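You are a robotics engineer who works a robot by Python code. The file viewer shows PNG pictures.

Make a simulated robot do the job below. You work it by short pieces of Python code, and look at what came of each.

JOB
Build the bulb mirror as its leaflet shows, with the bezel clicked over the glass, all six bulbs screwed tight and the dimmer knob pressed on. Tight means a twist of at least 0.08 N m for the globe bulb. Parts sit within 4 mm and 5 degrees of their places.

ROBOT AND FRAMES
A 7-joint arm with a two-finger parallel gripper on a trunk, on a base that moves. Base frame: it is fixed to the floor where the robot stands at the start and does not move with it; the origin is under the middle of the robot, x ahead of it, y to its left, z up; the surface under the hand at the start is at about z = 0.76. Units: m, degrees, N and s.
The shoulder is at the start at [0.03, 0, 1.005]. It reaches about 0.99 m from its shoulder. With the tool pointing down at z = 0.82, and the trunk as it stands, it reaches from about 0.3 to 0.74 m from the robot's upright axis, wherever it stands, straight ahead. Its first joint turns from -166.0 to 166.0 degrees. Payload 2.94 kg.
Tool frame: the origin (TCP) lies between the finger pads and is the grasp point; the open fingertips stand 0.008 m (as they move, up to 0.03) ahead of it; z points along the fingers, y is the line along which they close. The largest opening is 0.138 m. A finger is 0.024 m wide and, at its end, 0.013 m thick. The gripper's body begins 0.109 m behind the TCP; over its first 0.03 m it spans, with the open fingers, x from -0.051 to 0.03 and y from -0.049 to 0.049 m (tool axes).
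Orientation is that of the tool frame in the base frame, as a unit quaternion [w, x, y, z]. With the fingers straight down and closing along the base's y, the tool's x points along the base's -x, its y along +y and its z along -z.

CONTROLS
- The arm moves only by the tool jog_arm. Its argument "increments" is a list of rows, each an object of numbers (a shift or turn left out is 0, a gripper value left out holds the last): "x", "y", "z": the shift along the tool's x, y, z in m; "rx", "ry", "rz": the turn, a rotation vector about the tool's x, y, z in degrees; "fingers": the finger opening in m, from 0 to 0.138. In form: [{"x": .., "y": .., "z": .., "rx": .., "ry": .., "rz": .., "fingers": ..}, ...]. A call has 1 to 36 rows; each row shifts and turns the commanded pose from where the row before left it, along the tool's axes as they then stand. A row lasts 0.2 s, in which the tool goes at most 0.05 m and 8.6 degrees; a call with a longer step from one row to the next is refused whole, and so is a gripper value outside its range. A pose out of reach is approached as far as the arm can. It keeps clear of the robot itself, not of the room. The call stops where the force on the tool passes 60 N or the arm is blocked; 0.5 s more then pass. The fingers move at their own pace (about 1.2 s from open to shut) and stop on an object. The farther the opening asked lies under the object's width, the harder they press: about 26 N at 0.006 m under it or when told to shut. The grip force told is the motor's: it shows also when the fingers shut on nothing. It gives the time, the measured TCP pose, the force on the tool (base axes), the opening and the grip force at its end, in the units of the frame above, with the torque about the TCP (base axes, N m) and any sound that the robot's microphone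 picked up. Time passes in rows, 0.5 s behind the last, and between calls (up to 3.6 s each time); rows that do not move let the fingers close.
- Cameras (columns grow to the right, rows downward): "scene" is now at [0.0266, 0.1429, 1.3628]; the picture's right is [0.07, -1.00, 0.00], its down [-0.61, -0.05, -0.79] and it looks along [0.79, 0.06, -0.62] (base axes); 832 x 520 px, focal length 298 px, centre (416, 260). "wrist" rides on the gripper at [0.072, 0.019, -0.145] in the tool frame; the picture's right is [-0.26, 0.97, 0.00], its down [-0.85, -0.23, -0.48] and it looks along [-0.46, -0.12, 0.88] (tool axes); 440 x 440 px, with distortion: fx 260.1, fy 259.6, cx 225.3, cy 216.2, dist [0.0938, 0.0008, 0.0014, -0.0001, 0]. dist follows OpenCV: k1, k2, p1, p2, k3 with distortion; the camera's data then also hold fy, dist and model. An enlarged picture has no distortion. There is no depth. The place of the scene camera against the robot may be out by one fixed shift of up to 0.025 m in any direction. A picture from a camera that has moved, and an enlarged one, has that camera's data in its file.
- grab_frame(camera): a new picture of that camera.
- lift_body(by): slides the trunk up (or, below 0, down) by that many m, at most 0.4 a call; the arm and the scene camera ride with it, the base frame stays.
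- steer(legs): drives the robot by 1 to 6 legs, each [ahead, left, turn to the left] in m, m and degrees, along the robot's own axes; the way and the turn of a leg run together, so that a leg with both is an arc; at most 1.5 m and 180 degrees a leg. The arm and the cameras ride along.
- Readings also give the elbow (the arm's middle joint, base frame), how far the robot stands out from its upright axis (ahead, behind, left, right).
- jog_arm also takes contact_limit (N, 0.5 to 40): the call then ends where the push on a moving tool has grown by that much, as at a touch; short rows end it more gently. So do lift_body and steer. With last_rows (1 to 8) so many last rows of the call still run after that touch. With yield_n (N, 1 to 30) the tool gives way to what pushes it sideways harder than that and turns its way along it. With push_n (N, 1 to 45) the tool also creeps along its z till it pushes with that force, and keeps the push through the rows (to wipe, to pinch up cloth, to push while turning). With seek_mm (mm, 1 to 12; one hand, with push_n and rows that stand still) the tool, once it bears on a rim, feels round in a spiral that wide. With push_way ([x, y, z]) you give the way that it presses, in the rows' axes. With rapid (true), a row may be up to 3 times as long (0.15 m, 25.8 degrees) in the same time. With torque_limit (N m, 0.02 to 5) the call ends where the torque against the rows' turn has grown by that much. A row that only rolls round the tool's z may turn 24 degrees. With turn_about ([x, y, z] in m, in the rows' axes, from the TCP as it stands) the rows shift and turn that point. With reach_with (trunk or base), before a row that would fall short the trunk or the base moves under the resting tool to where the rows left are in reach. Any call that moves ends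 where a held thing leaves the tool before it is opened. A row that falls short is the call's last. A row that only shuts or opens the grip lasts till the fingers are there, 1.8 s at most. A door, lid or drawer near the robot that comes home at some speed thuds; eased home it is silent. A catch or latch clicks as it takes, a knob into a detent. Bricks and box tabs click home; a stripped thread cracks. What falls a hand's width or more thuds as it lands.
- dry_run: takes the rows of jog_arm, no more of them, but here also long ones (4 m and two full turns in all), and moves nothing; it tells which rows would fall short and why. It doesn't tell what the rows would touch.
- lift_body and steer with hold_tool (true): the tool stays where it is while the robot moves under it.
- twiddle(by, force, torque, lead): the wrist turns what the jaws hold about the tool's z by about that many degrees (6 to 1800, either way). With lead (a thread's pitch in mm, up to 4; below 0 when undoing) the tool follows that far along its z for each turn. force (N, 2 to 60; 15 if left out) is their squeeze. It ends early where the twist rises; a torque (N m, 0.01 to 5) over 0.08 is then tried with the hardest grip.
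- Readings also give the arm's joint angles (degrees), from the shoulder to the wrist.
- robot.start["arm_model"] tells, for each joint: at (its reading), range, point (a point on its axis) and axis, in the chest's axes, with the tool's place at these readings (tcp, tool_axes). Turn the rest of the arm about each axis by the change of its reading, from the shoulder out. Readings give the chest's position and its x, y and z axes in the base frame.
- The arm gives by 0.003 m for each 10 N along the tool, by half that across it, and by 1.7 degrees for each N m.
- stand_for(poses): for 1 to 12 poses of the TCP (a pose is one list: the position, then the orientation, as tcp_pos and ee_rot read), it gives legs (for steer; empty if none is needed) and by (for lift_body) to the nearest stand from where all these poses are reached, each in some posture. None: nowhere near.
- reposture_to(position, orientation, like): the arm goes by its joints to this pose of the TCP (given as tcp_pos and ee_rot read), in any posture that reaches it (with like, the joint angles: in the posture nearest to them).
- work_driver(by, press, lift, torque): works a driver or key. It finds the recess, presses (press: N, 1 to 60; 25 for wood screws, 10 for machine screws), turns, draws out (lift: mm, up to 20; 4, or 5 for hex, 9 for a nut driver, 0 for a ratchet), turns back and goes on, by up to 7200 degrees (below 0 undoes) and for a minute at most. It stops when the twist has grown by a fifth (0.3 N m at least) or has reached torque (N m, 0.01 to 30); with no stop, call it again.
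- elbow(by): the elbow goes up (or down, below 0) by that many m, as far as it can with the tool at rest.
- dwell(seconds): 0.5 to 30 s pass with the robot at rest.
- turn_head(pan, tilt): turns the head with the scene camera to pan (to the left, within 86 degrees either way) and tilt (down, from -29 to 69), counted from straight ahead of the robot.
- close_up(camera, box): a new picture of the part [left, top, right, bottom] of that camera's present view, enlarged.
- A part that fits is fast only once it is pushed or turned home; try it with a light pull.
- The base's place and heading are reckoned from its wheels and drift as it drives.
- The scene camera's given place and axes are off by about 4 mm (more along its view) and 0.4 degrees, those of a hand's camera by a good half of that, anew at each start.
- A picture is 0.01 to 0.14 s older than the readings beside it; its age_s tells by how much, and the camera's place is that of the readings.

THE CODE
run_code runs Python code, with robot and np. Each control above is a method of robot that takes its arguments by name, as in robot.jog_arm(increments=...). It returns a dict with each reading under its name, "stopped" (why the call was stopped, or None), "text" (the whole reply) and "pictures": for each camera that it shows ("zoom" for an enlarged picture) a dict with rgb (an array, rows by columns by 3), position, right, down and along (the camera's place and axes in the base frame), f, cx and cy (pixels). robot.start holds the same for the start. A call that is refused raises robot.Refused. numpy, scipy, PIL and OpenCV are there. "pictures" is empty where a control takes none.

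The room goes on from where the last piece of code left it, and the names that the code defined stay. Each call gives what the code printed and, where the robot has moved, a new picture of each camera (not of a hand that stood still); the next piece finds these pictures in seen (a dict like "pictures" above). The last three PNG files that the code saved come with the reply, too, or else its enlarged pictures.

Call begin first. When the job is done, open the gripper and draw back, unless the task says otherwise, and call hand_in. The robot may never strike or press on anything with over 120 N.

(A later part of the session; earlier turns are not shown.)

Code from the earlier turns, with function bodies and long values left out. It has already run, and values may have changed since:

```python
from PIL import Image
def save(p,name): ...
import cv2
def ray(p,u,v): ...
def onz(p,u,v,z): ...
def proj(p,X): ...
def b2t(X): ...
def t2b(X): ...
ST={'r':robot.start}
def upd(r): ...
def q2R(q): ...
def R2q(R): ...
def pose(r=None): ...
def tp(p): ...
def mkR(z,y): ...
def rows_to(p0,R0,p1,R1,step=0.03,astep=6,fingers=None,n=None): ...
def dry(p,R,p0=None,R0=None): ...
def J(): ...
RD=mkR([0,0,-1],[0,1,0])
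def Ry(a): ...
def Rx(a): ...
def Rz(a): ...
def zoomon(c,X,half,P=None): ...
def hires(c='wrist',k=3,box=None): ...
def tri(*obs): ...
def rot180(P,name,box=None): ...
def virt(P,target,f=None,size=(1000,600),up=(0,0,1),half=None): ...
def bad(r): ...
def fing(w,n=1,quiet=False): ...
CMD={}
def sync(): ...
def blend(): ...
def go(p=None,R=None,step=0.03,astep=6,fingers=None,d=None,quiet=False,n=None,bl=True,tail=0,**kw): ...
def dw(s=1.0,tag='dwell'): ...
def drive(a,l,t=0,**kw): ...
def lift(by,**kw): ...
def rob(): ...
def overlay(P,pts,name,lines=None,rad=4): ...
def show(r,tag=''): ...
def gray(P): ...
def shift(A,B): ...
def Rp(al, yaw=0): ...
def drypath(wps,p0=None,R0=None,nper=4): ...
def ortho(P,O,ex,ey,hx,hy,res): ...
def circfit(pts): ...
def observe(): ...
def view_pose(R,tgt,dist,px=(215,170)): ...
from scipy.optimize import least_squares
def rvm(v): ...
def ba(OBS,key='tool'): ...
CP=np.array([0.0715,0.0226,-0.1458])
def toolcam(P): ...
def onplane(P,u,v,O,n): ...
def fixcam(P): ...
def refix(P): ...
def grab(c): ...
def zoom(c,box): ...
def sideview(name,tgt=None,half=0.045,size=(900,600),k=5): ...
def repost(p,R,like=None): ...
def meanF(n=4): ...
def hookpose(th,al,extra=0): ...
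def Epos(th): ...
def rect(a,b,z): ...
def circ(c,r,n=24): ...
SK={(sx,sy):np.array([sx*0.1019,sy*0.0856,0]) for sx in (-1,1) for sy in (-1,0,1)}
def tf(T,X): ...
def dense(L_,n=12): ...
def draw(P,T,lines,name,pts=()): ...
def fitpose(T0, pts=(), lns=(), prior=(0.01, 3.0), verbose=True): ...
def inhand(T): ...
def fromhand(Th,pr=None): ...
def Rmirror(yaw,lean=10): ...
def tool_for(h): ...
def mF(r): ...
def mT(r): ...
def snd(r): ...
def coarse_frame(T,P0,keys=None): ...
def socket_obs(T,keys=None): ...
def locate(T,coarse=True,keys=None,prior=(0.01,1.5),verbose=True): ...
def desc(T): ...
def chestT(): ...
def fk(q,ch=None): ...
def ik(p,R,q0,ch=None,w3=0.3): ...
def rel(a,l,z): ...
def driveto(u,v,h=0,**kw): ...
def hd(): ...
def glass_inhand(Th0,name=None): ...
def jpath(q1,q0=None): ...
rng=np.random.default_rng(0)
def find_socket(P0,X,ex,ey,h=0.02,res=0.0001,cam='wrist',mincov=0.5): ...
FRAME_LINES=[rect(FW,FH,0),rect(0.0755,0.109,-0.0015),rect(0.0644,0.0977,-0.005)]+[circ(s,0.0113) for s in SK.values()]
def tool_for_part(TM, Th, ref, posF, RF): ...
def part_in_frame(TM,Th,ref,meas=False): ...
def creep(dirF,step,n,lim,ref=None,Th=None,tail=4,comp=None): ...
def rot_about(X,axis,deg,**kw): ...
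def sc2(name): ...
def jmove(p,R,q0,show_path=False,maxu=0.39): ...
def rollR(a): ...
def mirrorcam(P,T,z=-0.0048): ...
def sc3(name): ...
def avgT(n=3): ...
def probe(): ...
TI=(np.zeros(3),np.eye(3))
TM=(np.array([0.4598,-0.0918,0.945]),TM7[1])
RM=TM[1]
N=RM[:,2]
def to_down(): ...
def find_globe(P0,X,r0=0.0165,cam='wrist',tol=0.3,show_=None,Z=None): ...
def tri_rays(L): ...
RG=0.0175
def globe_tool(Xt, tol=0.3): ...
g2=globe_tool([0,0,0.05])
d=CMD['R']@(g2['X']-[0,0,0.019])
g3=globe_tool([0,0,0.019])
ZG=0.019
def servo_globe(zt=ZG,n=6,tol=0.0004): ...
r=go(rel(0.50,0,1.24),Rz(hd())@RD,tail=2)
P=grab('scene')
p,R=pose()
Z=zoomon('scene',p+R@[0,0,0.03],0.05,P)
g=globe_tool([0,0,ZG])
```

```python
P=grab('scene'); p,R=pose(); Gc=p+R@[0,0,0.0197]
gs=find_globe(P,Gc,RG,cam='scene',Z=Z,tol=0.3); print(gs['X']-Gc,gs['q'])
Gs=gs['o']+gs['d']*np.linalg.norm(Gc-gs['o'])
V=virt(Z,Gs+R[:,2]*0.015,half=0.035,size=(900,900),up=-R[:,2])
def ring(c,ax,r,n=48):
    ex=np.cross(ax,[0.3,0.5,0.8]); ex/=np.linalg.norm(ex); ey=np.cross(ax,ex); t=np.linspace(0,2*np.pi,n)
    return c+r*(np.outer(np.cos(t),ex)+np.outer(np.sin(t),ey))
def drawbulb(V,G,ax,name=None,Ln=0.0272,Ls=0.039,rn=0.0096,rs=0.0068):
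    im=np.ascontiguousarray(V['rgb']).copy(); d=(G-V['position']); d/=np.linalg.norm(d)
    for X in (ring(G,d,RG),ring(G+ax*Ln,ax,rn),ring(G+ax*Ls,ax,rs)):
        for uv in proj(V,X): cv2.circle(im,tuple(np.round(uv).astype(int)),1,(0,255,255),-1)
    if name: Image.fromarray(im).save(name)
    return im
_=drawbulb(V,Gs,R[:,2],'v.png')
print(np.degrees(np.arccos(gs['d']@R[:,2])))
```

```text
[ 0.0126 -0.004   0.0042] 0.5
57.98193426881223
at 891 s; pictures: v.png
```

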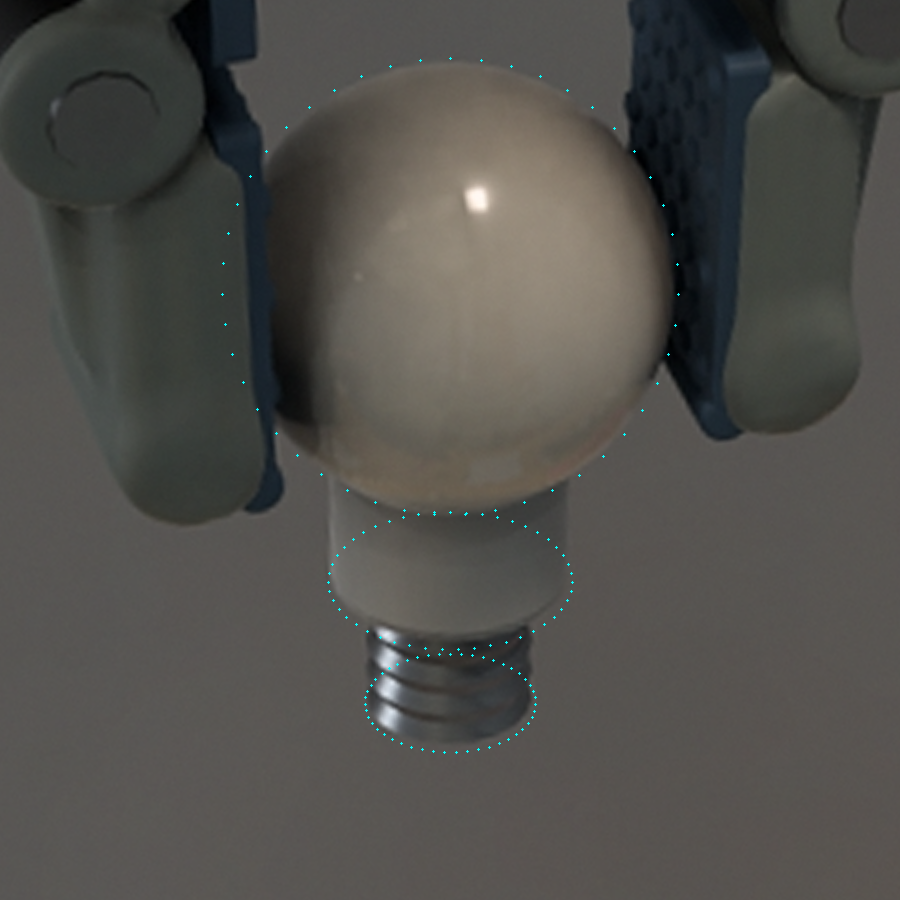

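```python
LB=0.039
def to_front():
    r=go(rel(0.60,0,1.04),Rz(hd())@Ry(-30)@RD); J()
    jmove(rel(0.70,0,1.045),Rz(hd())@Ry(-72)@RD,[0,18,0,120,0,-30,0])
driveto(-0.41,-0.20,0); J()
r=go(rel(0.50,0,1.15),Rz(hd())@RD)
lift(-0.13)
to_front()
g=globe_tool([0,0,ZG]); print(g['X']*1000,g['q']); Image.fromarray(g['im']).save('g.png')
```

```text
robot at (array([-0.405 , -0.2078]), np.float64(0.5))
joints [0.4, 13.7, 0.3, 80.4, -0.2, 86.0, -0.1] robot [-0.1941, -0.4117, 38.1] trunk [-0.382, 0.072] elbow [-0.2598 -0.2034  1.5034]
 p [ 0.0945 -0.2014  1.1522] z [ 0.001 -0.003 -1.   ] y [-0.008  1.    -0.003] F [ 0.4  0.1 -0.1] T [-0.01  0.01  0.02] w 0.0344 g 12.4
lift p [ 0.0937 -0.2029  1.0229] z [ 0.001 -0.003 -1.   ] y [-0.008  1.    -0.003] F [ 0.2 -1.  -1. ] T [-0.   -0.02 -0.02] w 0.0344 g 12.7
joints [0.1, 15.6, 0.3, 92.1, -0.3, 72.3, 0.3] robot [-0.1945, -0.412, 38.1] trunk [-0.252, 0.202] elbow [-0.2494 -0.2037  1.3685]
 p [ 0.1948 -0.2029  1.0399] z [ 0.5    0.008 -0.866] y [-0.011  1.     0.003] F [-0.1  0.1 -0.9] T [ 0.01  0.02 -0.02] w 0.0344 g 12.7
joints [0.5, 11.1, 0.3, 101.3, 0.4, 37.6, -0.6] robot [-0.1945, -0.412, 38.1] trunk [-0.252, 0.202] elbow [-0.2782 -0.2053  1.3799]
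jmove [0.8, 19.0, 1.0, 117.7, 0.3, -28.6, -0.8]  
[-0.307   0.3832 20.0445] 0.5666666666666667
at 901 s; pictures: scene, wrist, g.png
```

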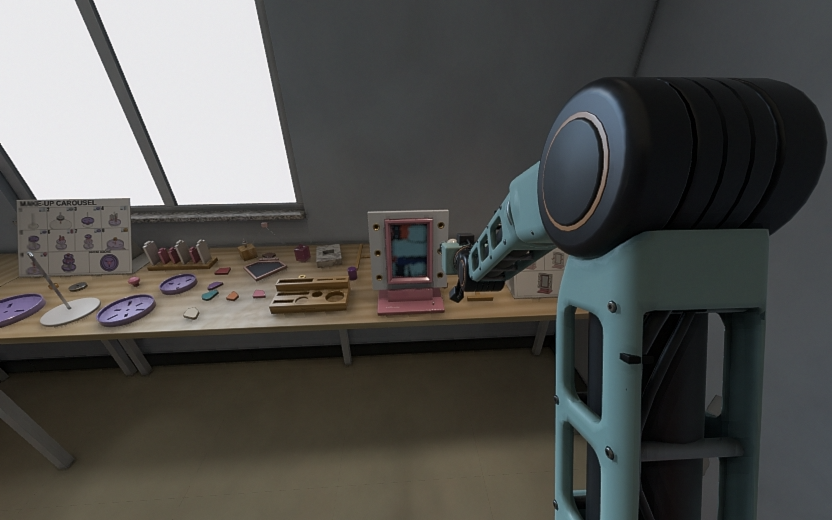

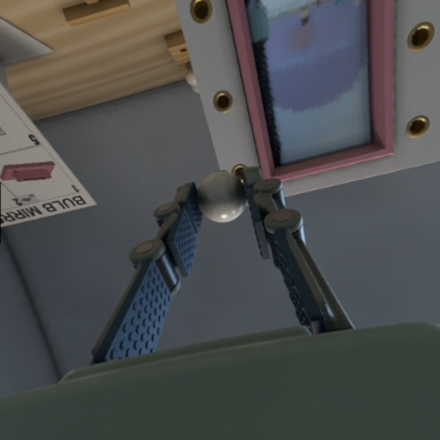

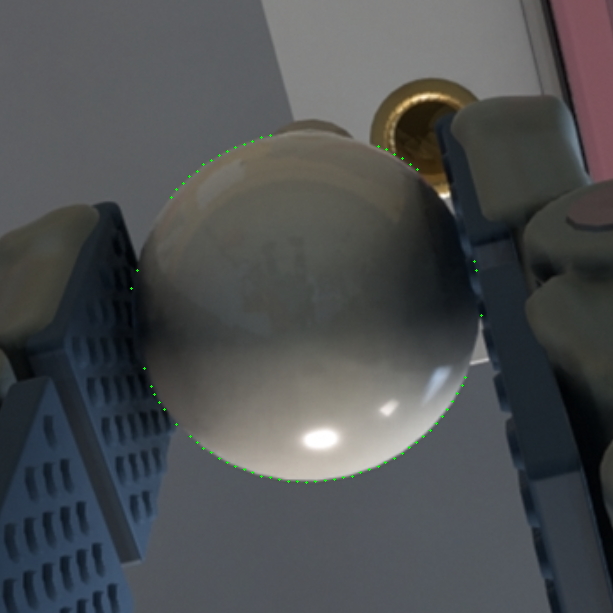

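```python
r=go(rel(0.64,0.0,0.99),Rz(hd())@Ry(-80)@RD); J()
driveto(-0.33,-0.19,0)
Rf=mkR(-N,-RM[:,0])
r=go(tf(TM,[0.05,-0.02,0.16]).reshape(3),Rf,tail=3); J()
T1,ob=locate(TM,coarse=True); desc(T1)
P=grab('wrist'); draw(P,T1,FRAME_LINES,'w.png',[tf(T1,X).reshape(3) for X in SK.values()]); print(SK)
```

```text
p [ 0.2319 -0.204   0.9904] z [ 0.985  0.007 -0.172] y [-0.007  1.     0.001] F [ 0.3 -0.3  0.3] T [ 0.02 -0.03 -0.01] w 0.0344 g 12.9
joints [1.3, 23.9, 1.1, 133.4, -0.5, -57.4, -0.2] robot [-0.1945, -0.4119, 38.1] trunk [-0.252, 0.202] elbow [-0.2017 -0.2096  1.3455]
robot at (array([-0.3382, -0.1865]), np.float64(0.3999999999999986))
 p [ 0.2977 -0.1447  0.952 ] z [ 0.984  0.016 -0.175] y [-0.016  1.     0.003] F [-0.2  0.4  0.1] T [ 0.02 -0.02  0.03] w 0.0344 g 12.8 Fmean [ 0.01  0.24 -0.29]
joints [-3.4, 29.7, 3.2, 134.2, 6.3, -64.2, -3.2] robot [-0.154, -0.3538, 38.0] trunk [-0.252, 0.202] elbow [-0.0983 -0.174   1.3258]
coarse [-0.005  0.     0.   ]
6 sockets
fit: rms 0.53 shift mm [-3.9  0.3 -0. ] +- [0.2 0.1 0.1] rot [-0.04 -0.01  0.43] +- [0.04 0.16 0.2 ]
origin [ 0.4558 -0.0865  0.945 ] yaw 1.33 lean 9.96 roll -0.07
{(-1, -1): array([-0.1019, -0.0856,  0.    ]), (-1, 0): array([-0.1019,  0.    ,  0.    ]), (-1, 1): array([-0.1019,  0.0856,  0.    ]), (1, -1): array([ 0.1019, -0.0856,  0.    ]), (1, 0): array([0.1019, 0.    , 0.    ]), (1, 1): array([0.1019, 0.0856, 0.    ])}
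at 905 s; pictures: scene, wrist, w.png
```

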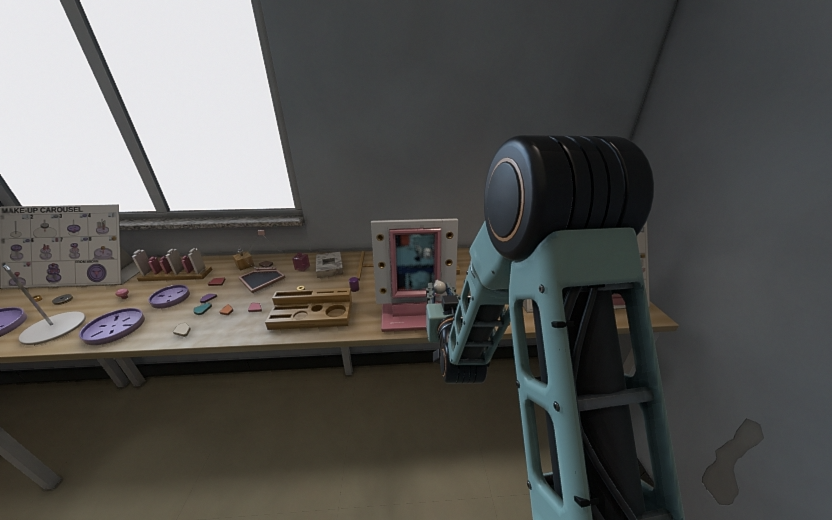

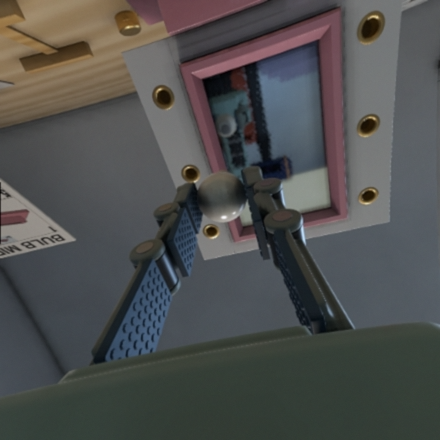

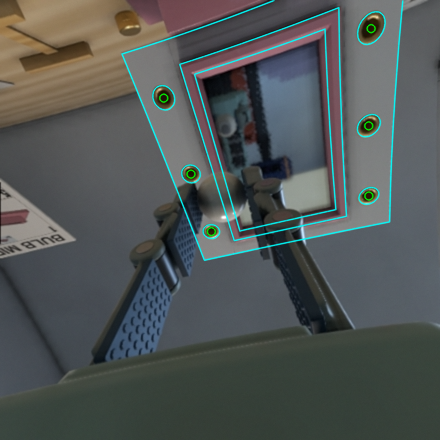

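```python
TM=T1; RM=TM[1]; N=RM[:,2]; Rf=mkR(-N,-RM[:,0])
TIP=ZG+0.0007+LB
def roll(deg,step=20,dz=0.0,tail=2,quiet=True,**kw):
    n=int(np.ceil(abs(deg)/step)); rows=[dict(rz=float(deg/n)) if not dz else dict(rz=float(deg/n),z=float(dz/n)) for i in range(n)]+[{}]*tail
    r=upd(robot.jog_arm(increments=rows,**kw))
    if bad(r) or 'push_n' in kw or 'yield_n' in kw: sync()
    else: CMD['p']=CMD['p']+CMD['R'][:,2]*dz; CMD['R']=CMD['R']@Rz(deg)
    if not quiet or bad(r): show(r)
    return r
def sock_tool(zt,xy=(0,0),r_ring=0.0113,h=0.022,res=0.0001):
    P0=grab('wrist'); Q=toolcam(P0); X=np.array([xy[0],xy[1],zt])
    uv=proj(Q,X)[0]; hb=max(440/12,1.25*h/np.linalg.norm(X-CP)*Q['f'])
    Z=toolcam(zoom('wrist',[uv[0]-hb,uv[1]-hb,uv[0]+hb,uv[1]+hb]))
    im=ortho(Z,X,[1,0,0],[0,1,0],h,h,res); f=cv2.GaussianBlur(im.astype(np.float32),(0,0),1.5)
    s=(f[...,0]-f[...,2])/(f[...,0]+f[...,2]+10)
    m=(s>0.13).astype(np.uint8); m=cv2.morphologyEx(m,cv2.MORPH_CLOSE,np.ones((15,15),np.uint8))
    # mask: outside the globe
    n=im.shape[0]; xs,ys=np.meshgrid(np.arange(n)*res-h,np.arange(n)*res-h); D=X+np.stack([xs,ys,0*xs],-1)-CP; D/=np.linalg.norm(D,axis=2,keepdims=True)
    gd=np.array([0,0.0003,ZG+0.0007])-CP; free=np.arccos(np.clip(D@(gd/np.linalg.norm(gd)),-1,1))>np.arcsin((RG+0.001)/np.linalg.norm(gd))
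    cs,_=cv2.findContours(m,cv2.RETR_EXTERNAL,cv2.CHAIN_APPROX_NONE)
    best=None
    for c in cs:
        pts=c[:,0]; pts=pts[free[pts[:,1],pts[:,0]]].astype(float)
        if len(pts)<100: continue
        bb=None
        for it in range(200):
            try: cc,rr=circfit(pts[rng.choice(len(pts),3,replace=False)])
            except Exception: continue
            if not 0.0105<rr*res<0.012: continue
            inl=np.abs(np.linalg.norm(pts-cc,axis=1)-rr)<2.0
            if bb is None or inl.sum()>bb.sum(): bb=inl
        if bb is None: continue
        for it in range(3):
            cc,rr=circfit(pts[bb]); bb=np.abs(np.linalg.norm(pts-cc,axis=1)-rr)<2.0
        ck=least_squares(lambda c_:np.linalg.norm(pts[bb]-c_,axis=1)-r_ring/res,cc).x
        ang=np.arctan2(*(pts[bb]-cc).T); cov=len(set(np.floor(ang/np.pi*18).astype(int)))/36
        if best is None or cov>best[3]: best=(cc,rr,ck,cov,pts[bb])
    if best is None: return dict(ok=False,im=im)
    cc,rr,ck,cov,pp=best
    for p_ in pp[::6]: cv2.circle(im,tuple(np.round(p_).astype(int)),1,(0,255,0),-1)
    cv2.drawMarker(im,(int((h-xy[0])/res),int((h-xy[1])/res)),(255,0,0),cv2.MARKER_CROSS,20,1)
    return dict(ok=True,xy=ck*res-h+np.array(xy),xyf=cc*res-h+np.array(xy),r=rr*res,cov=cov,im=im)
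def pf(): 
    return RM.T@(CMD['p']-TM[0])
key=(1,-1)
r=go(tf(TM,SK[key]+[0,0,TIP+0.06]).reshape(3),Rf,tail=2); J()
ims=[]
for a in (0,90,-90,-90,-40):
    if a: roll(a)
    o=sock_tool(pf()[2]); ims.append(o['im']); p,R=pose()
    print(a,ST['r']['joint angles'],'tool',(o['xy']*1000).round(2),(o['xyf']*1000).round(2),round(o['r']*1000,2),o['cov'],'frame',(RM.T@CMD['R']@np.r_[o['xy'],0]*1000).round(2),'meas-cmd',((p-CMD['p'])@RM*1000).round(1),(R[:,2]@RM*57.3).round(2)[:2])
Image.fromarray(np.hstack(ims)).save('g.png')
```

```text
p [ 0.3269 -0.1896  0.8838] z [ 0.985  0.027 -0.169] y [-0.026  1.     0.003] F [-0.   0.3 -0.4] T [-0.01 -0.01  0.  ] w 0.0344 g 12.7 Fmean [-0.05  0.09 -0.25]
joints [1.8, 43.6, 0.1, 126.8, -3.0, -70.6, 0.6] robot [-0.154, -0.3538, 38.0] trunk [-0.252, 0.202] elbow [-0.0338 -0.1955  1.268 ]
0 [1.8, 43.6, 0.1, 126.8, -3.0, -70.6, 0.6] tool [ 0.56 -2.  ] [ 0.53 -2.  ] 11.47 0.9444444444444444 frame [ 2.   -0.56 -0.  ] meas-cmd [-1.1  1.8  0. ] [-0.21  0.21]
90 [26.7, 48.2, 27.2, 126.8, -5.3, -69.5, 70.8] tool [-1.18 -0.32] [-1.18 -0.32] 11.46 1.0 frame [ 1.18 -0.32 -0.  ] meas-cmd [ 0.3 -0.4  0.9] [-0.24  0.27]
-90 [1.6, 43.5, -0.1, 126.9, -2.7, -70.6, 0.4] tool [ 0.67 -0.5 ] [ 0.64 -0.5 ] 11.44 0.9444444444444444 frame [ 0.5  -0.67 -0.  ] meas-cmd [ 0.9  1.5 -0.4] [0.14 0.02]
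-90 [-23.0, 47.9, -27.0, 126.9, -0.5, -71.1, -70.0] tool [0.42 0.6 ] [0.42 0.6 ] 11.47 1.0 frame [ 0.42 -0.6  -0.  ] meas-cmd [ 0.9  1.2 -0.6] [0.   0.04]
-40 [-34.2, 53.4, -39.7, 126.9, 0.8, -70.7, -98.7] tool [0.26 0.46] [0.26 0.46] 11.47 1.0 frame [ 0.49 -0.19 -0.  ] meas-cmd [ 0.8  1.1 -0.7] [ 0.25 -0.16]
at 911 s; pictures: scene, wrist
```

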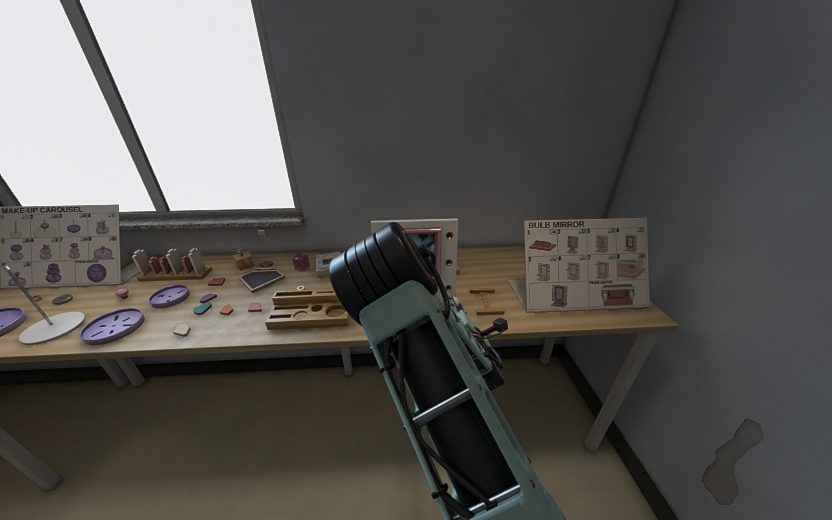

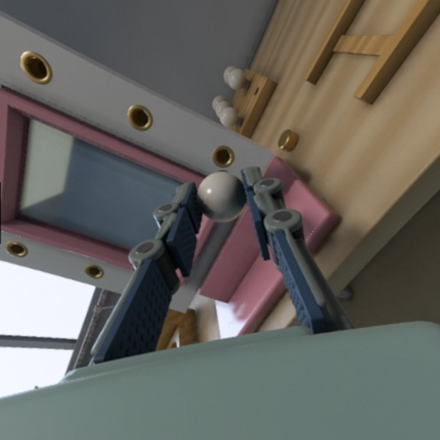

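```python
def servo_sock(gap,n=5,tol=0.00035,ims=None):
    dz=pf()[2]-(TIP+gap)
    if abs(dz)>1e-4: go(CMD['p']-N*dz,step=min(0.012,max(0.002,abs(dz)/3)),tail=3,bl=False,quiet=True)
    for i in range(n):
        o=sock_tool(pf()[2]); assert o['ok']
        e=o['xy']-[0,0.0003]; print('  gap',round(gap*1000,1),'off',(e*1000).round(2),'free',(o['xyf']*1000).round(2),round(o['r']*1000,2),round(o['cov'],2))
        assert np.linalg.norm(e)<0.005 and o['cov']>0.25
        if np.linalg.norm(e)<tol or i==n-1: break
        go(CMD['p']+CMD['R']@np.r_[e*0.7,0],step=0.002,tail=2,bl=False,quiet=True)
    if ims is not None: ims.append(o['im'])
    return o
ims=[]
import functools
_st=sock_tool
def sock_tool(zt,xy=(0,0),r_ring=0.01145,**k): return _st(zt,xy,r_ring,**k)
servo_sock(0.025,n=3,ims=ims); servo_sock(0.010,n=3,ims=ims); servo_sock(0.004,ims=ims)
Image.fromarray(np.hstack(ims)).save('g.png'); J()
Z=zoom('wrist',[185,130,265,210]); save(Z,'z.png')
```

```text
gap 25.0 off [0.39 0.78] free [0.28 1.05] 11.55 0.67
  gap 25.0 off [-0.9   0.12] free [-1.07  0.36] 11.61 0.61
  gap 25.0 off [ 0.19 -0.67] free [ 0.08 -0.4 ] 11.55 0.64
  gap 10.0 off [ 0.74 -0.09] free [0.52 0.14] 11.64 0.53
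  gap 10.0 off [ 0.74 -0.08] free [0.52 0.14] 11.63 0.53
  gap 10.0 off [ 0.02 -0.71] free [-0.21 -0.48] 11.64 0.53
  gap 4.0 off [ 0.34 -0.69] free [-0.01 -0.5 ] 11.74 0.47
  gap 4.0 off [-0.22  0.05] free [-0.56  0.23] 11.74 0.44
joints [-31.5, 57.4, -38.8, 115.9, 0.7, -64.1, -97.5] robot [-0.154, -0.3538, 38.0] trunk [-0.252, 0.202] elbow [-0.0255 -0.0403  1.2034]
at 919 s; pictures: scene, wrist, g.png, z.png
```

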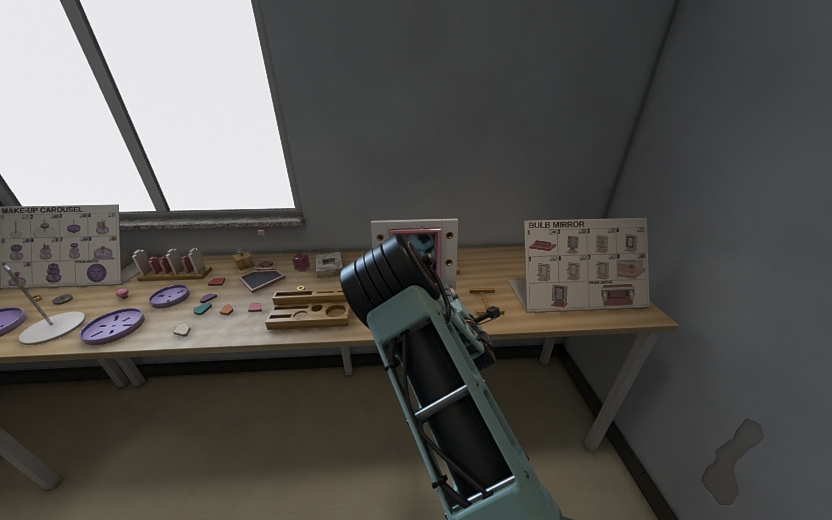

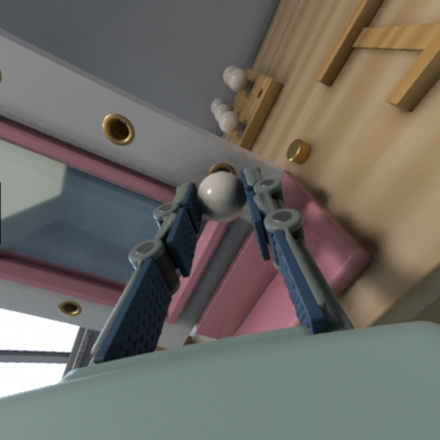

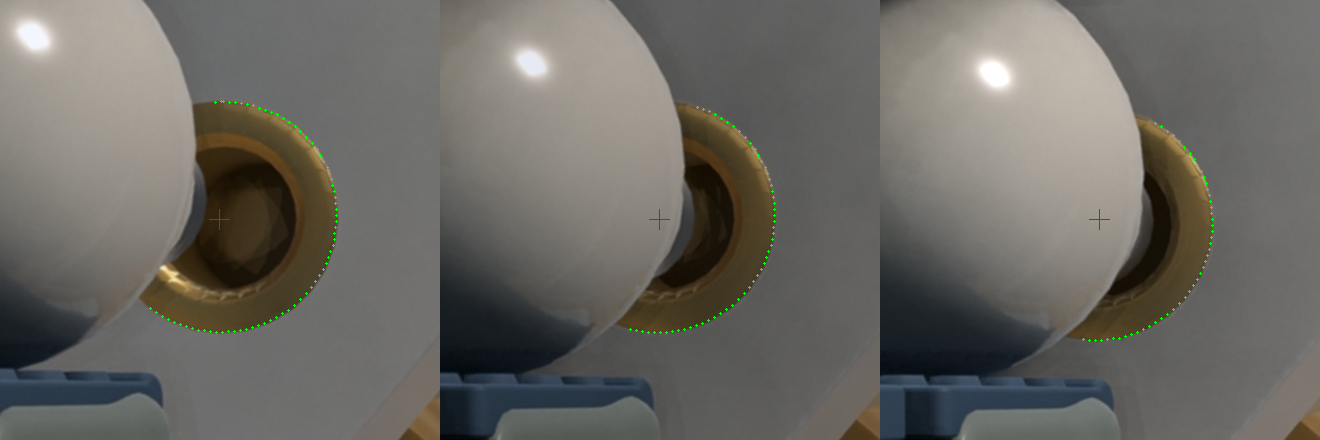

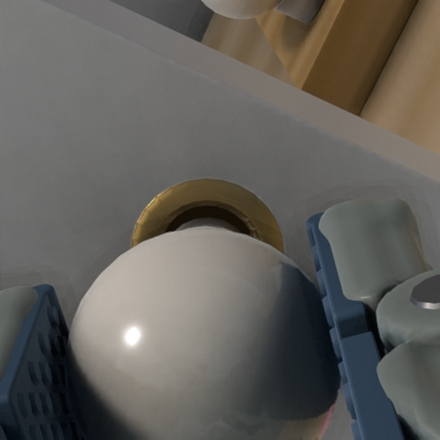

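```python
W0F,T0=avgT(6)
hit=creep([0,0,-1],0.001,14,1.3,ref=[0,0,TIP],Th=TI)
print(hit,probe())
o=sock_tool(pf()[2]); print(o['xy']*1000,o['cov'])
g=globe_tool([0,0,ZG]); print(g['X']*1000,g['q'])
Z=zoom('wrist',[185,130,265,210]); save(Z,'z.png')
```

```text
[102. -84.   3.] [ 0.1 -0.3  0. ] [-0.    0.04 -0.01] []
[102. -84.   2.] [ 0.2  0.1 -0.1] [-0.03 -0.01 -0.01] []
[102. -84.   1.] [ 0.   0.1 -0.1] [-0.   -0.04 -0.02] []
[102. -84.   0.] [ 0.8 -0.3 -0.5] [-0.01 -0.03 -0.01] []
[102. -84.  -1.] [ 0.5 -0.4  2.7] [-0.05  0.01 -0.  ] []
True (array([ 0.3093, -0.3655,  2.6146]), array([-0.0525, -0.0207, -0.0076]))
[-1.3018 -0.1877] 0.3611111111111111
[-0.0891  0.4393 19.9893] 0.5666666666666667
at 930 s; pictures: scene, wrist, z.png
```

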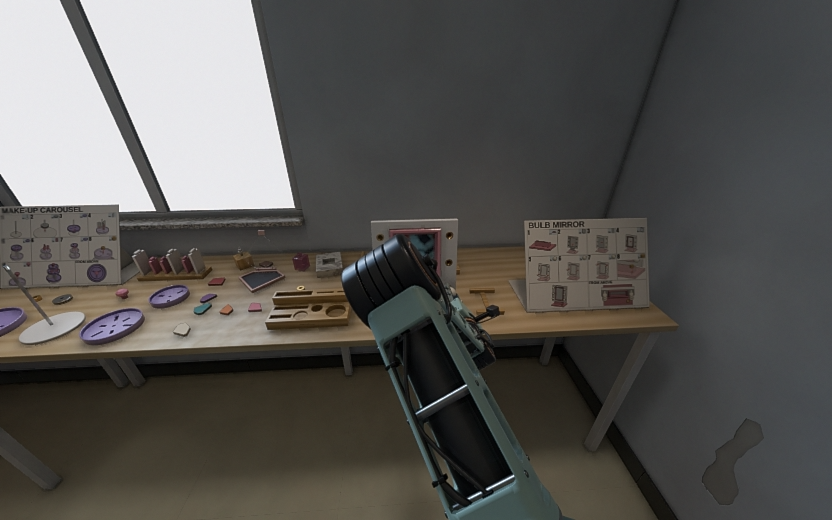

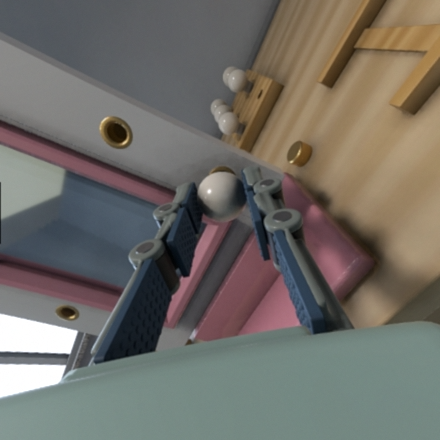

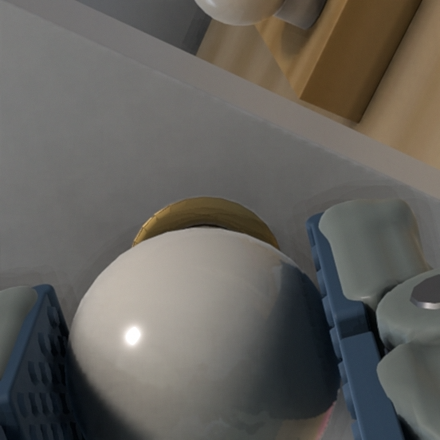

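```python
creep([0,0,1],0.0015,2,5,ref=[0,0,TIP],Th=TI)
Z1=zoom('wrist',[185,130,265,210])
ims=[]
servo_sock(0.002,ims=ims)
Z2=zoom('wrist',[185,130,265,210])
for i in range(8):
    hit=creep([0,0,-1],0.0007,1,1.3,ref=[0,0,TIP],Th=TI)
    o=sock_tool(pf()[2]); print('     ',(o['xy']*1000).round(2),o['cov'])
    if hit: break
Z3=zoom('wrist',[185,130,265,210])
Image.fromarray(np.hstack([Z1['rgb'],Z2['rgb'],Z3['rgb']]).astype(np.uint8)).save('z.png')
```

```text
[102.  -84.    0.5] [-0.1 -0.7  0.5] [ 0.01 -0.    0.01] []
[102. -84.   2.] [ 0.4 -0.5 -2. ] [-0.03 -0.01  0.  ] []
  gap 2.0 off [-1.39 -0.09] free [-1.83  0.04] 11.84 0.39
  gap 2.0 off [-0.58 -0.42] free [-1.02 -0.26] 11.83 0.42
  gap 2.0 off [-0.41 -0.38] free [-0.83 -0.22] 11.82 0.42
  gap 2.0 off [ 0.01 -0.31] free [-0.4  -0.15] 11.8 0.44
[100.3 -84.6   1.3] [ 2.6 -0.6  0.2] [-0.01 -0.1   0.03] []
      [0.24 0.07] 0.4444444444444444
[100.3 -84.6   0.6] [ 2.9 -0.4  0.6] [-0.01 -0.07  0.  ] []
      [0.26 0.06] 0.4444444444444444
[100.3 -84.6  -0.1] [ 2.5 -0.2  2.5] [-0.  -0.1  0. ] []
      [0.47 0.12] 0.4444444444444444
at 939 s; pictures: scene, wrist, z.png
```

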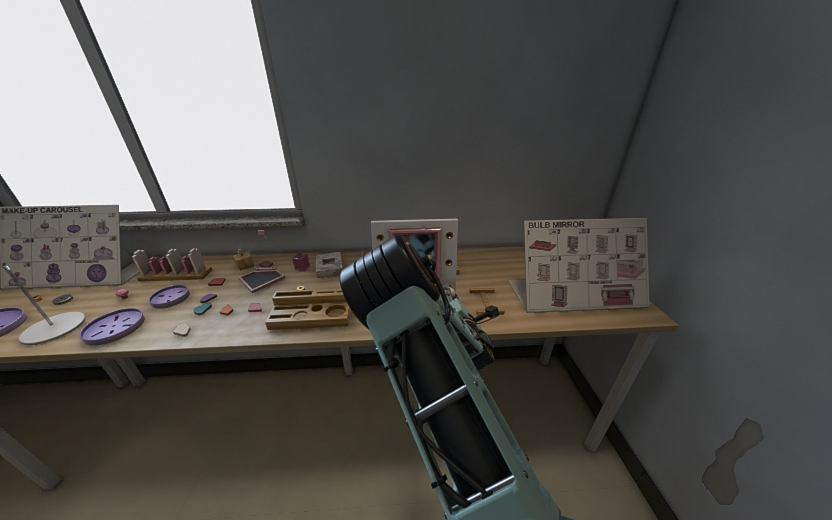

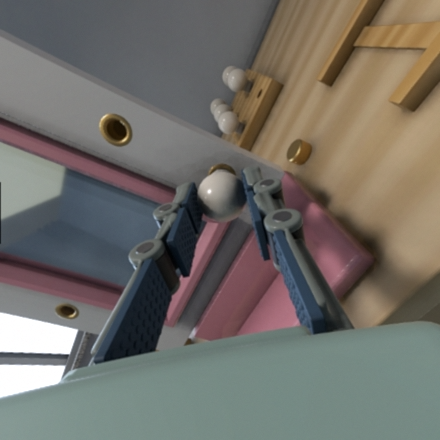

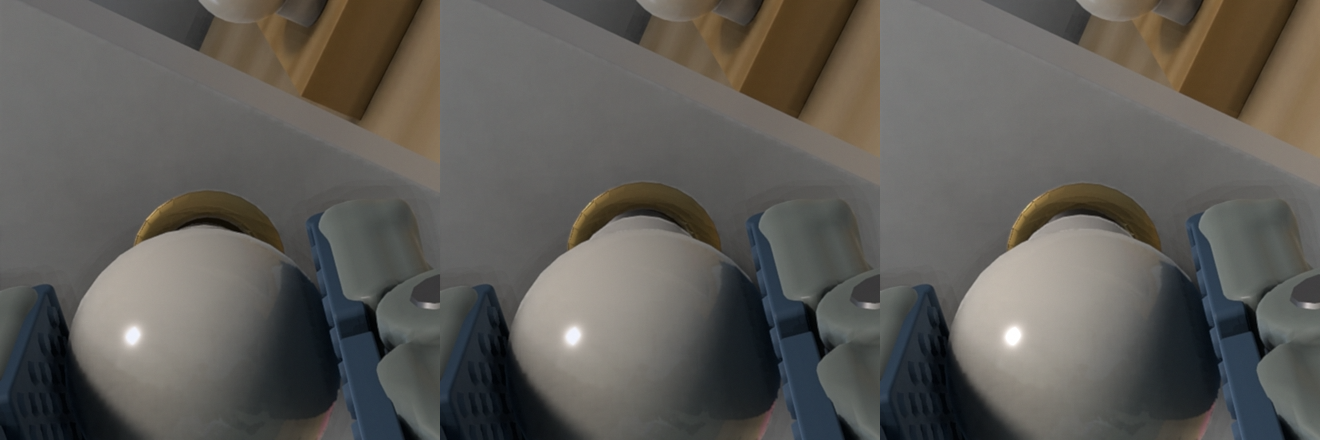

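```python
def st(tag=''):
    F,T=probe(); print(tag,(part_in_frame(TM,TI,[0,0,TIP])*1000).round(1),'F',F.round(1),'T',T.round(3),'j7',ST['r']['joint angles'][6],'w',ST['r']['grip_width'],snd(ST['r'])); return F,T
r=go(CMD['p']+RM@[0.0016,0.0005,0.0],step=0.0005,tail=2,bl=False,quiet=True); st()
Z1=zoom('wrist',[185,130,265,210]); zs=[Z1['rgb']]
for i in range(4):
    r=roll(30,step=15,dz=0.0028*30/360); print(snd(r),end=''); F,T=st(str(i))
    if np.linalg.norm(F)>6 or abs(T[2])>0.08: break
zs.append(zoom('wrist',[185,130,265,210])['rgb'])
Image.fromarray(np.hstack(zs).astype(np.uint8)).save('z.png')
```

```text
[101.9 -84.1  -0.1] F [-0.5  0.1  1.5] T [-0.012  0.026 -0.001] j7 -97.3 w 0.0344 []
[]0 [101.9 -84.1  -0.3] F [-0.  -0.1 -0.2] T [ 0.034 -0.017  0.008] j7 -76.9 w 0.0344 []
[]1 [101.9 -84.1  -0.6] F [ 0.1 -3.2 -0.2] T [-0.04  -0.015 -0.022] j7 -54.9 w 0.0344 []
[]2 [101.9 -84.1  -0.8] F [ 0.1 -3.8 -0. ] T [-0.063 -0.058 -0.006] j7 -32.4 w 0.0344 []
[]3 [101.9 -84.1  -1. ] F [-1.  -3.6 -0.2] T [-0.071 -0.038 -0.004] j7 -9.7 w 0.0344 []
at 951 s; pictures: scene, wrist, z.png
```

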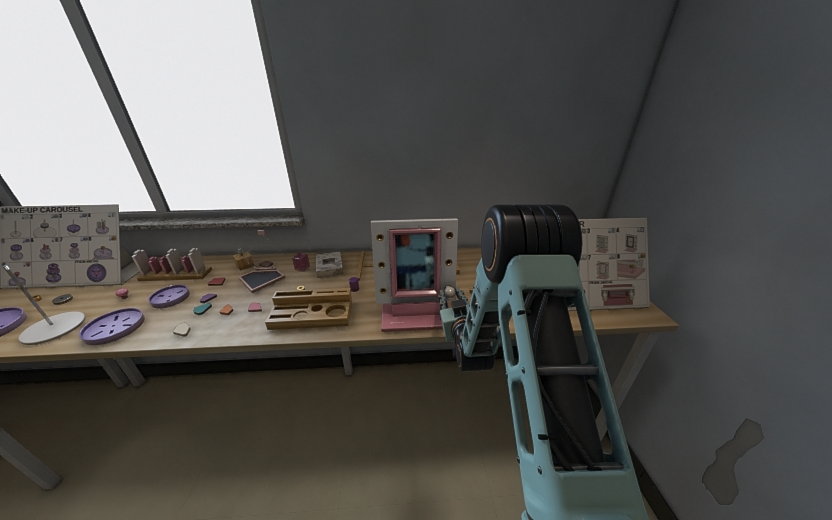

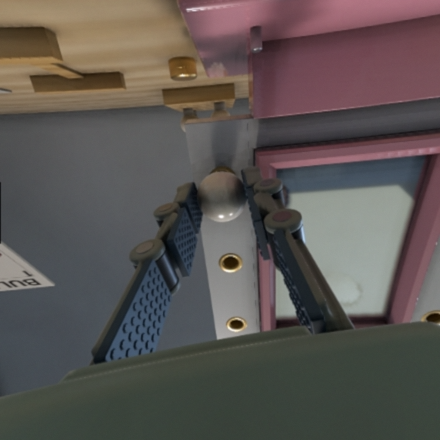

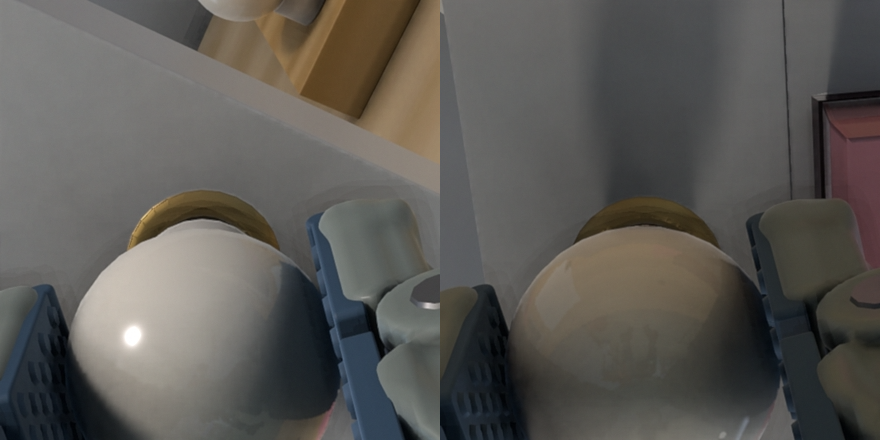

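```python
def relax(F,push=0.5,kl=0.00025,ka=0.00035,dead=0.7):
    d=np.array([F[0]*kl if abs(F[0])>dead else 0,F[1]*kl if abs(F[1])>dead else 0,(F[2]-push)*ka if abs(F[2]-push)>dead else 0])
    d=np.clip(d,-0.001,0.001)
    if np.any(d): go(CMD['p']+RM@d,step=0.002,tail=2,bl=False,quiet=True)
    return d
F,T=st(); relax(F); F,T=st(); relax(F); F,T=st()
for i in range(5):
    r=roll(28,step=14,dz=0.0028*28/360); print(snd(r),end=''); F,T=st(str(i))
    if np.linalg.norm(F)>6 or abs(T[2])>0.08: break
    relax(F)
J()
Z=zoom('wrist',[185,130,265,210]); save(Z,'z.png')
```

```text
[101.9 -84.1  -1. ] F [-0.6 -3.8 -0.1] T [-0.064 -0.04  -0.012] j7 -9.7 w 0.0344 []
 [101.9 -85.1  -1. ] F [-0.4 -3.6 -0.3] T [-0.077 -0.047  0.007] j7 -9.7 w 0.0344 []
 [101.9 -86.   -1.3] F [-0.2 -1.1  0.2] T [-0.027 -0.026 -0.014] j7 -9.7 w 0.0344 []
[]0 [101.9 -86.   -1.5] F [-0.3 -0.1  0.3] T [ 0.013 -0.011  0.013] j7 11.7 w 0.0344 []
[]1 [101.9 -86.   -1.7] F [-2.5  1.7  0.4] T [ 0.059  0.042 -0.018] j7 32.8 w 0.0344 []
[]2 [101.3 -85.5  -2. ] F [-0.4  2.5  0.6] T [ 0.068 -0.003 -0.01 ] j7 53.0 w 0.0344 []
[]3 [101.3 -84.9  -2.2] F [0.4 2.6 0.4] T [ 0.095 -0.009  0.003] j7 72.3 w 0.0344 []
[]4 [101.3 -84.3  -2.4] F [ 0.5  0.8 -0.4] T [-0.009 -0.005 -0.021] j7 90.2 w 0.0344 []
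joints [40.1, 63.1, 46.7, 114.7, -5.8, -60.7, 90.2] robot [-0.154, -0.3538, 38.0] trunk [-0.252, 0.202] elbow [-0.0315 -0.3825  1.1727]
at 972 s; pictures: scene, wrist, z.png
```

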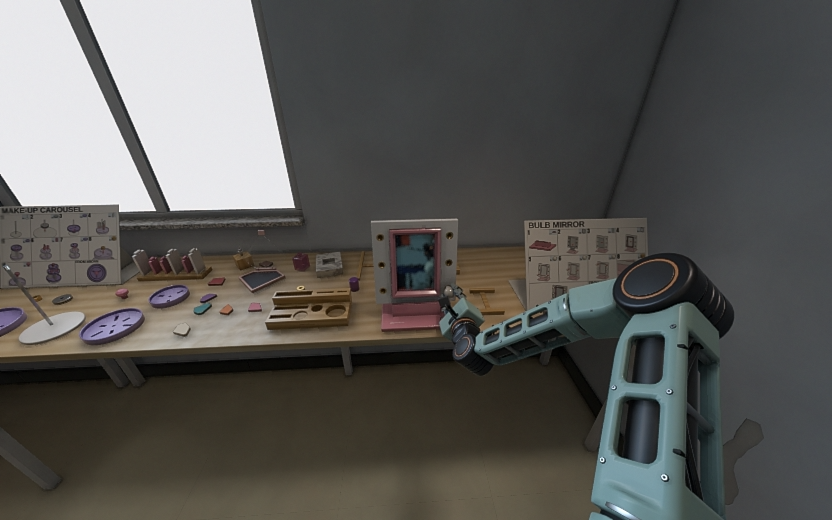

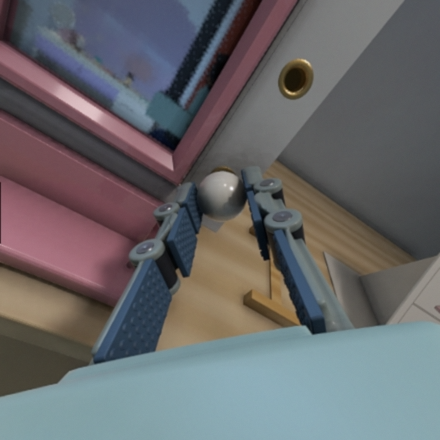

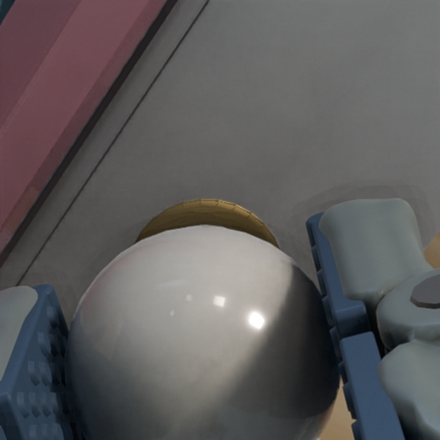

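```python
creep([0,0,1],0.0006,4,1.5,ref=[0,0,TIP],Th=TI)
z=pf()[2]; go(CMD['p']-N*(z-TIP+0.0023),step=0.001,tail=2,bl=False,quiet=True); st()
g=globe_tool([0,0,ZG]); print('held',g['X']*1000,g['q'])
r=fing(0.044,n=3); print(snd(r)); st()
g=globe_tool([0,0,ZG]); print('free',g['X']*1000,g['q']); ims=[g['im']]
r=roll(-130,step=20); st(); J()
g=globe_tool([0,0,ZG]); print('free',g['X']*1000,g['q']); ims.append(g['im'])
Image.fromarray(np.hstack(ims)).save('g.png')
Z=zoomon('scene',tf(TM,SK[key]+[0,0,0.02]).reshape(3),0.045); save(Z,'z.png')
```

```text
[101.3 -84.1  -2.1] [-0.1 -1.7 -0.7] [-0.09 -0.    0.  ] []
[101.3 -84.1  -1.5] [ 0.2 -3.  -2.4] [-0.06  0.03 -0.02] []
 [101.3 -84.1  -2.3] F [ 0.1 -3.2 -0.1] T [-0.104  0.021  0.005] j7 90.2 w 0.0344 []
held [ 0.1253  0.4207 20.0302] 0.6
 p [ 0.3899 -0.1904  0.8732] z [ 0.984  0.025 -0.175] y [ 0.151 -0.638  0.755] F [-0.2  0.2  0.4] T [ 0.02  0.04 -0.03] w 0.044 g 0.0 Fmean [-0.07 -0.01 -0.88]
[]
 [101.3 -84.1  -2.3] F [-0.2 -0.  -0.2] T [-0.005 -0.018  0.014] j7 90.2 w 0.044 []
free [ 0.0892 -0.8435 20.2309] 0.5916666666666667
 [101.3 -84.1  -2.3] F [-0.1  0.1 -0.1] T [-0.007  0.008 -0.   ] j7 -1.3 w 0.044 []
joints [4.0, 48.5, 3.0, 114.6, -3.0, -63.0, -1.3] robot [-0.154, -0.3538, 38.0] trunk [-0.252, 0.202] elbow [-0.0132 -0.2044  1.2436]
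free [ 1.6663  0.1773 19.9103] 0.55
at 983 s; pictures: scene, wrist, g.png, z.png
```

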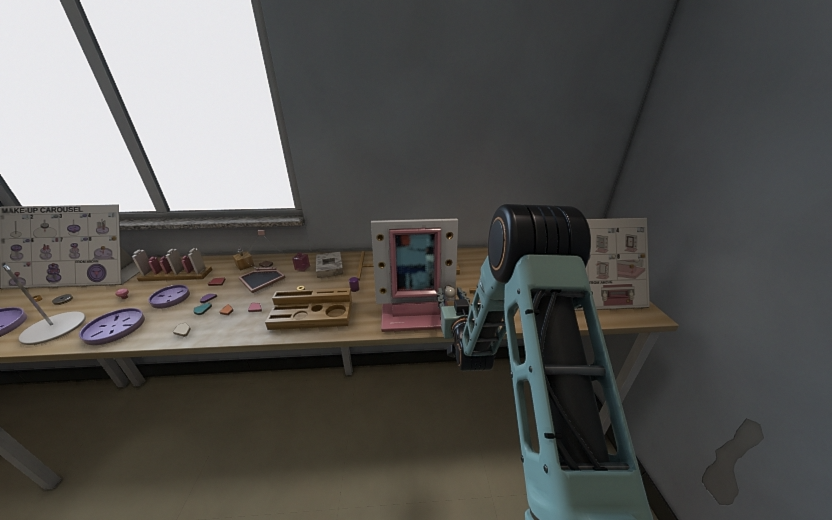

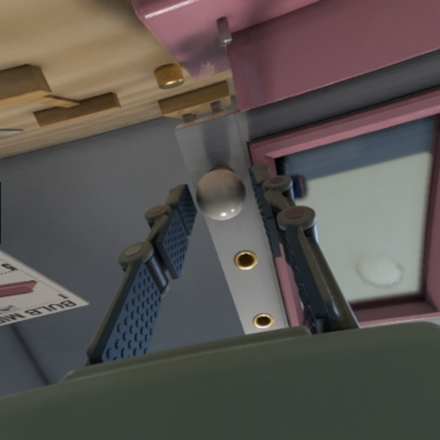

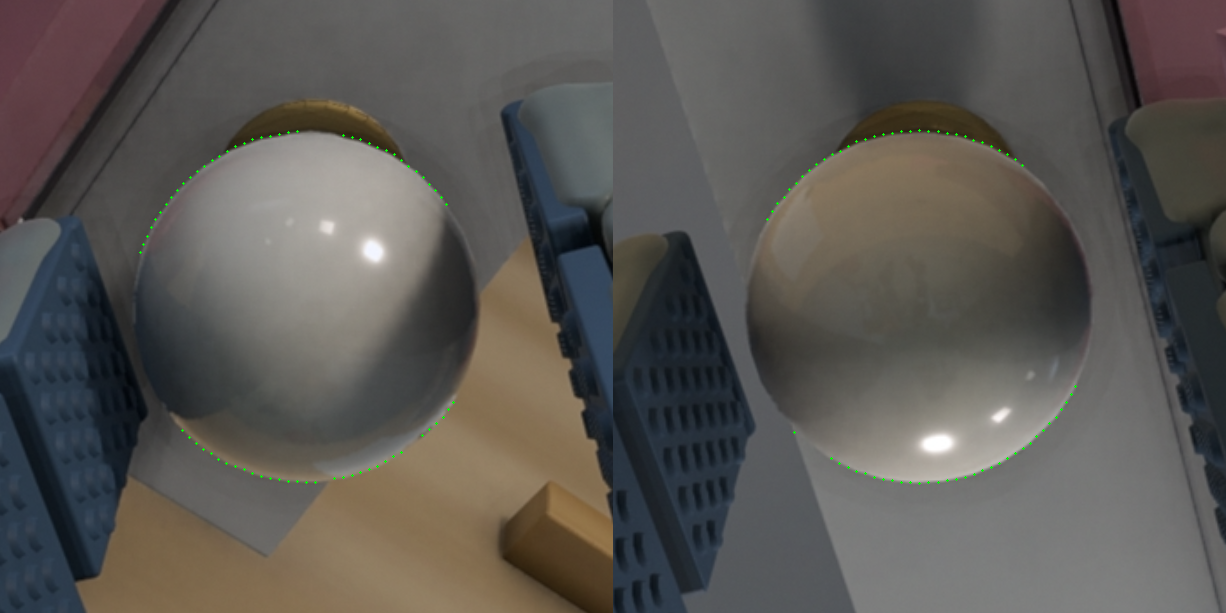

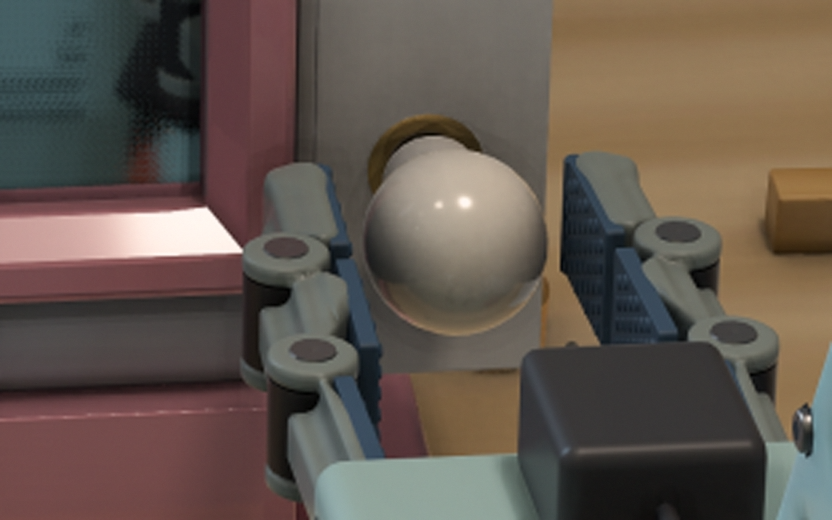

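```python
def servo_globe(zt=ZG,n=6,tol=0.0004,y0=0.0003,qmin=0.4):
    for i in range(n):
        g=globe_tool([0,0,zt]); e=g['X']-[0,y0,zt]; print('  globe',(e*1000).round(2),round(g['q'],2))
        assert g['q']>qmin and np.linalg.norm(e)<0.006
        if (max(abs(e[0]),abs(e[1]))<tol and abs(e[2])<0.0012) or i==n-1: return g
        go(CMD['p']+CMD['R']@e*0.7,step=0.002,tail=2,bl=False,quiet=True)
g=servo_globe(0.0197)
p0=CMD['p'].copy()
r=upd(robot.twiddle(by=360,force=13,lead=2.8)); sync(); print(r['text'])
st(); g=globe_tool([0,0,ZG]); print('free',g['X']*1000,g['q'])
```

```text
globe [ 1.63 -0.09  0.32] 0.56
  globe [ 0.72 -0.03  0.06] 0.55
  globe [-0.25 -0.1  -0.14] 0.55
time: 1002.0
tcp_pos: [0.4234, 0.0877, 0.8707]
ee_rot: [-0.214, 0.724, 0.252, 0.605]
force: [0.3, 0.4, -0.2]
mean force: [0.07, 0.05, 0.07]
ft_torque: [0.01, 0.01, -0.02]
grip_width: 0.0499
grasp_force: 0.1
joint angles: [52.1, 80.2, 64.9, 114.2, -5.7, -58.2, 115.7]
elbow: [0.2241, -0.3935, 1.0775]
trunk travel left (down, up): [-0.252, 0.202]
robot x, y, heading: [-0.154, -0.3538, 38.0]
stands out: [0.758, 0.283, 0.283, 0.338]
chest position: [-0.1505, -0.3547, 1.0298]
chest axes: [[0.7884, 0.6152, 0.0], [-0.6152, 0.7884, 0.0], [0.0, 0.0, 1.0]]
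head pan, tilt: [-3.0, 30.0]
stops so far: 1
fingers rolled: 360.0
strokes: 3
 [101.2 -85.2  -3.4] F [ 0.   0.1 -0. ] T [-0.006 -0.02   0.026] j7 115.7 w 0.0499 []
free [ 0.9294  0.3243 20.3528] 0.675
at 1004 s; pictures: scene, wrist, 2001_zoom.png, 2004_zoom.png, 2010_zoom.png
```

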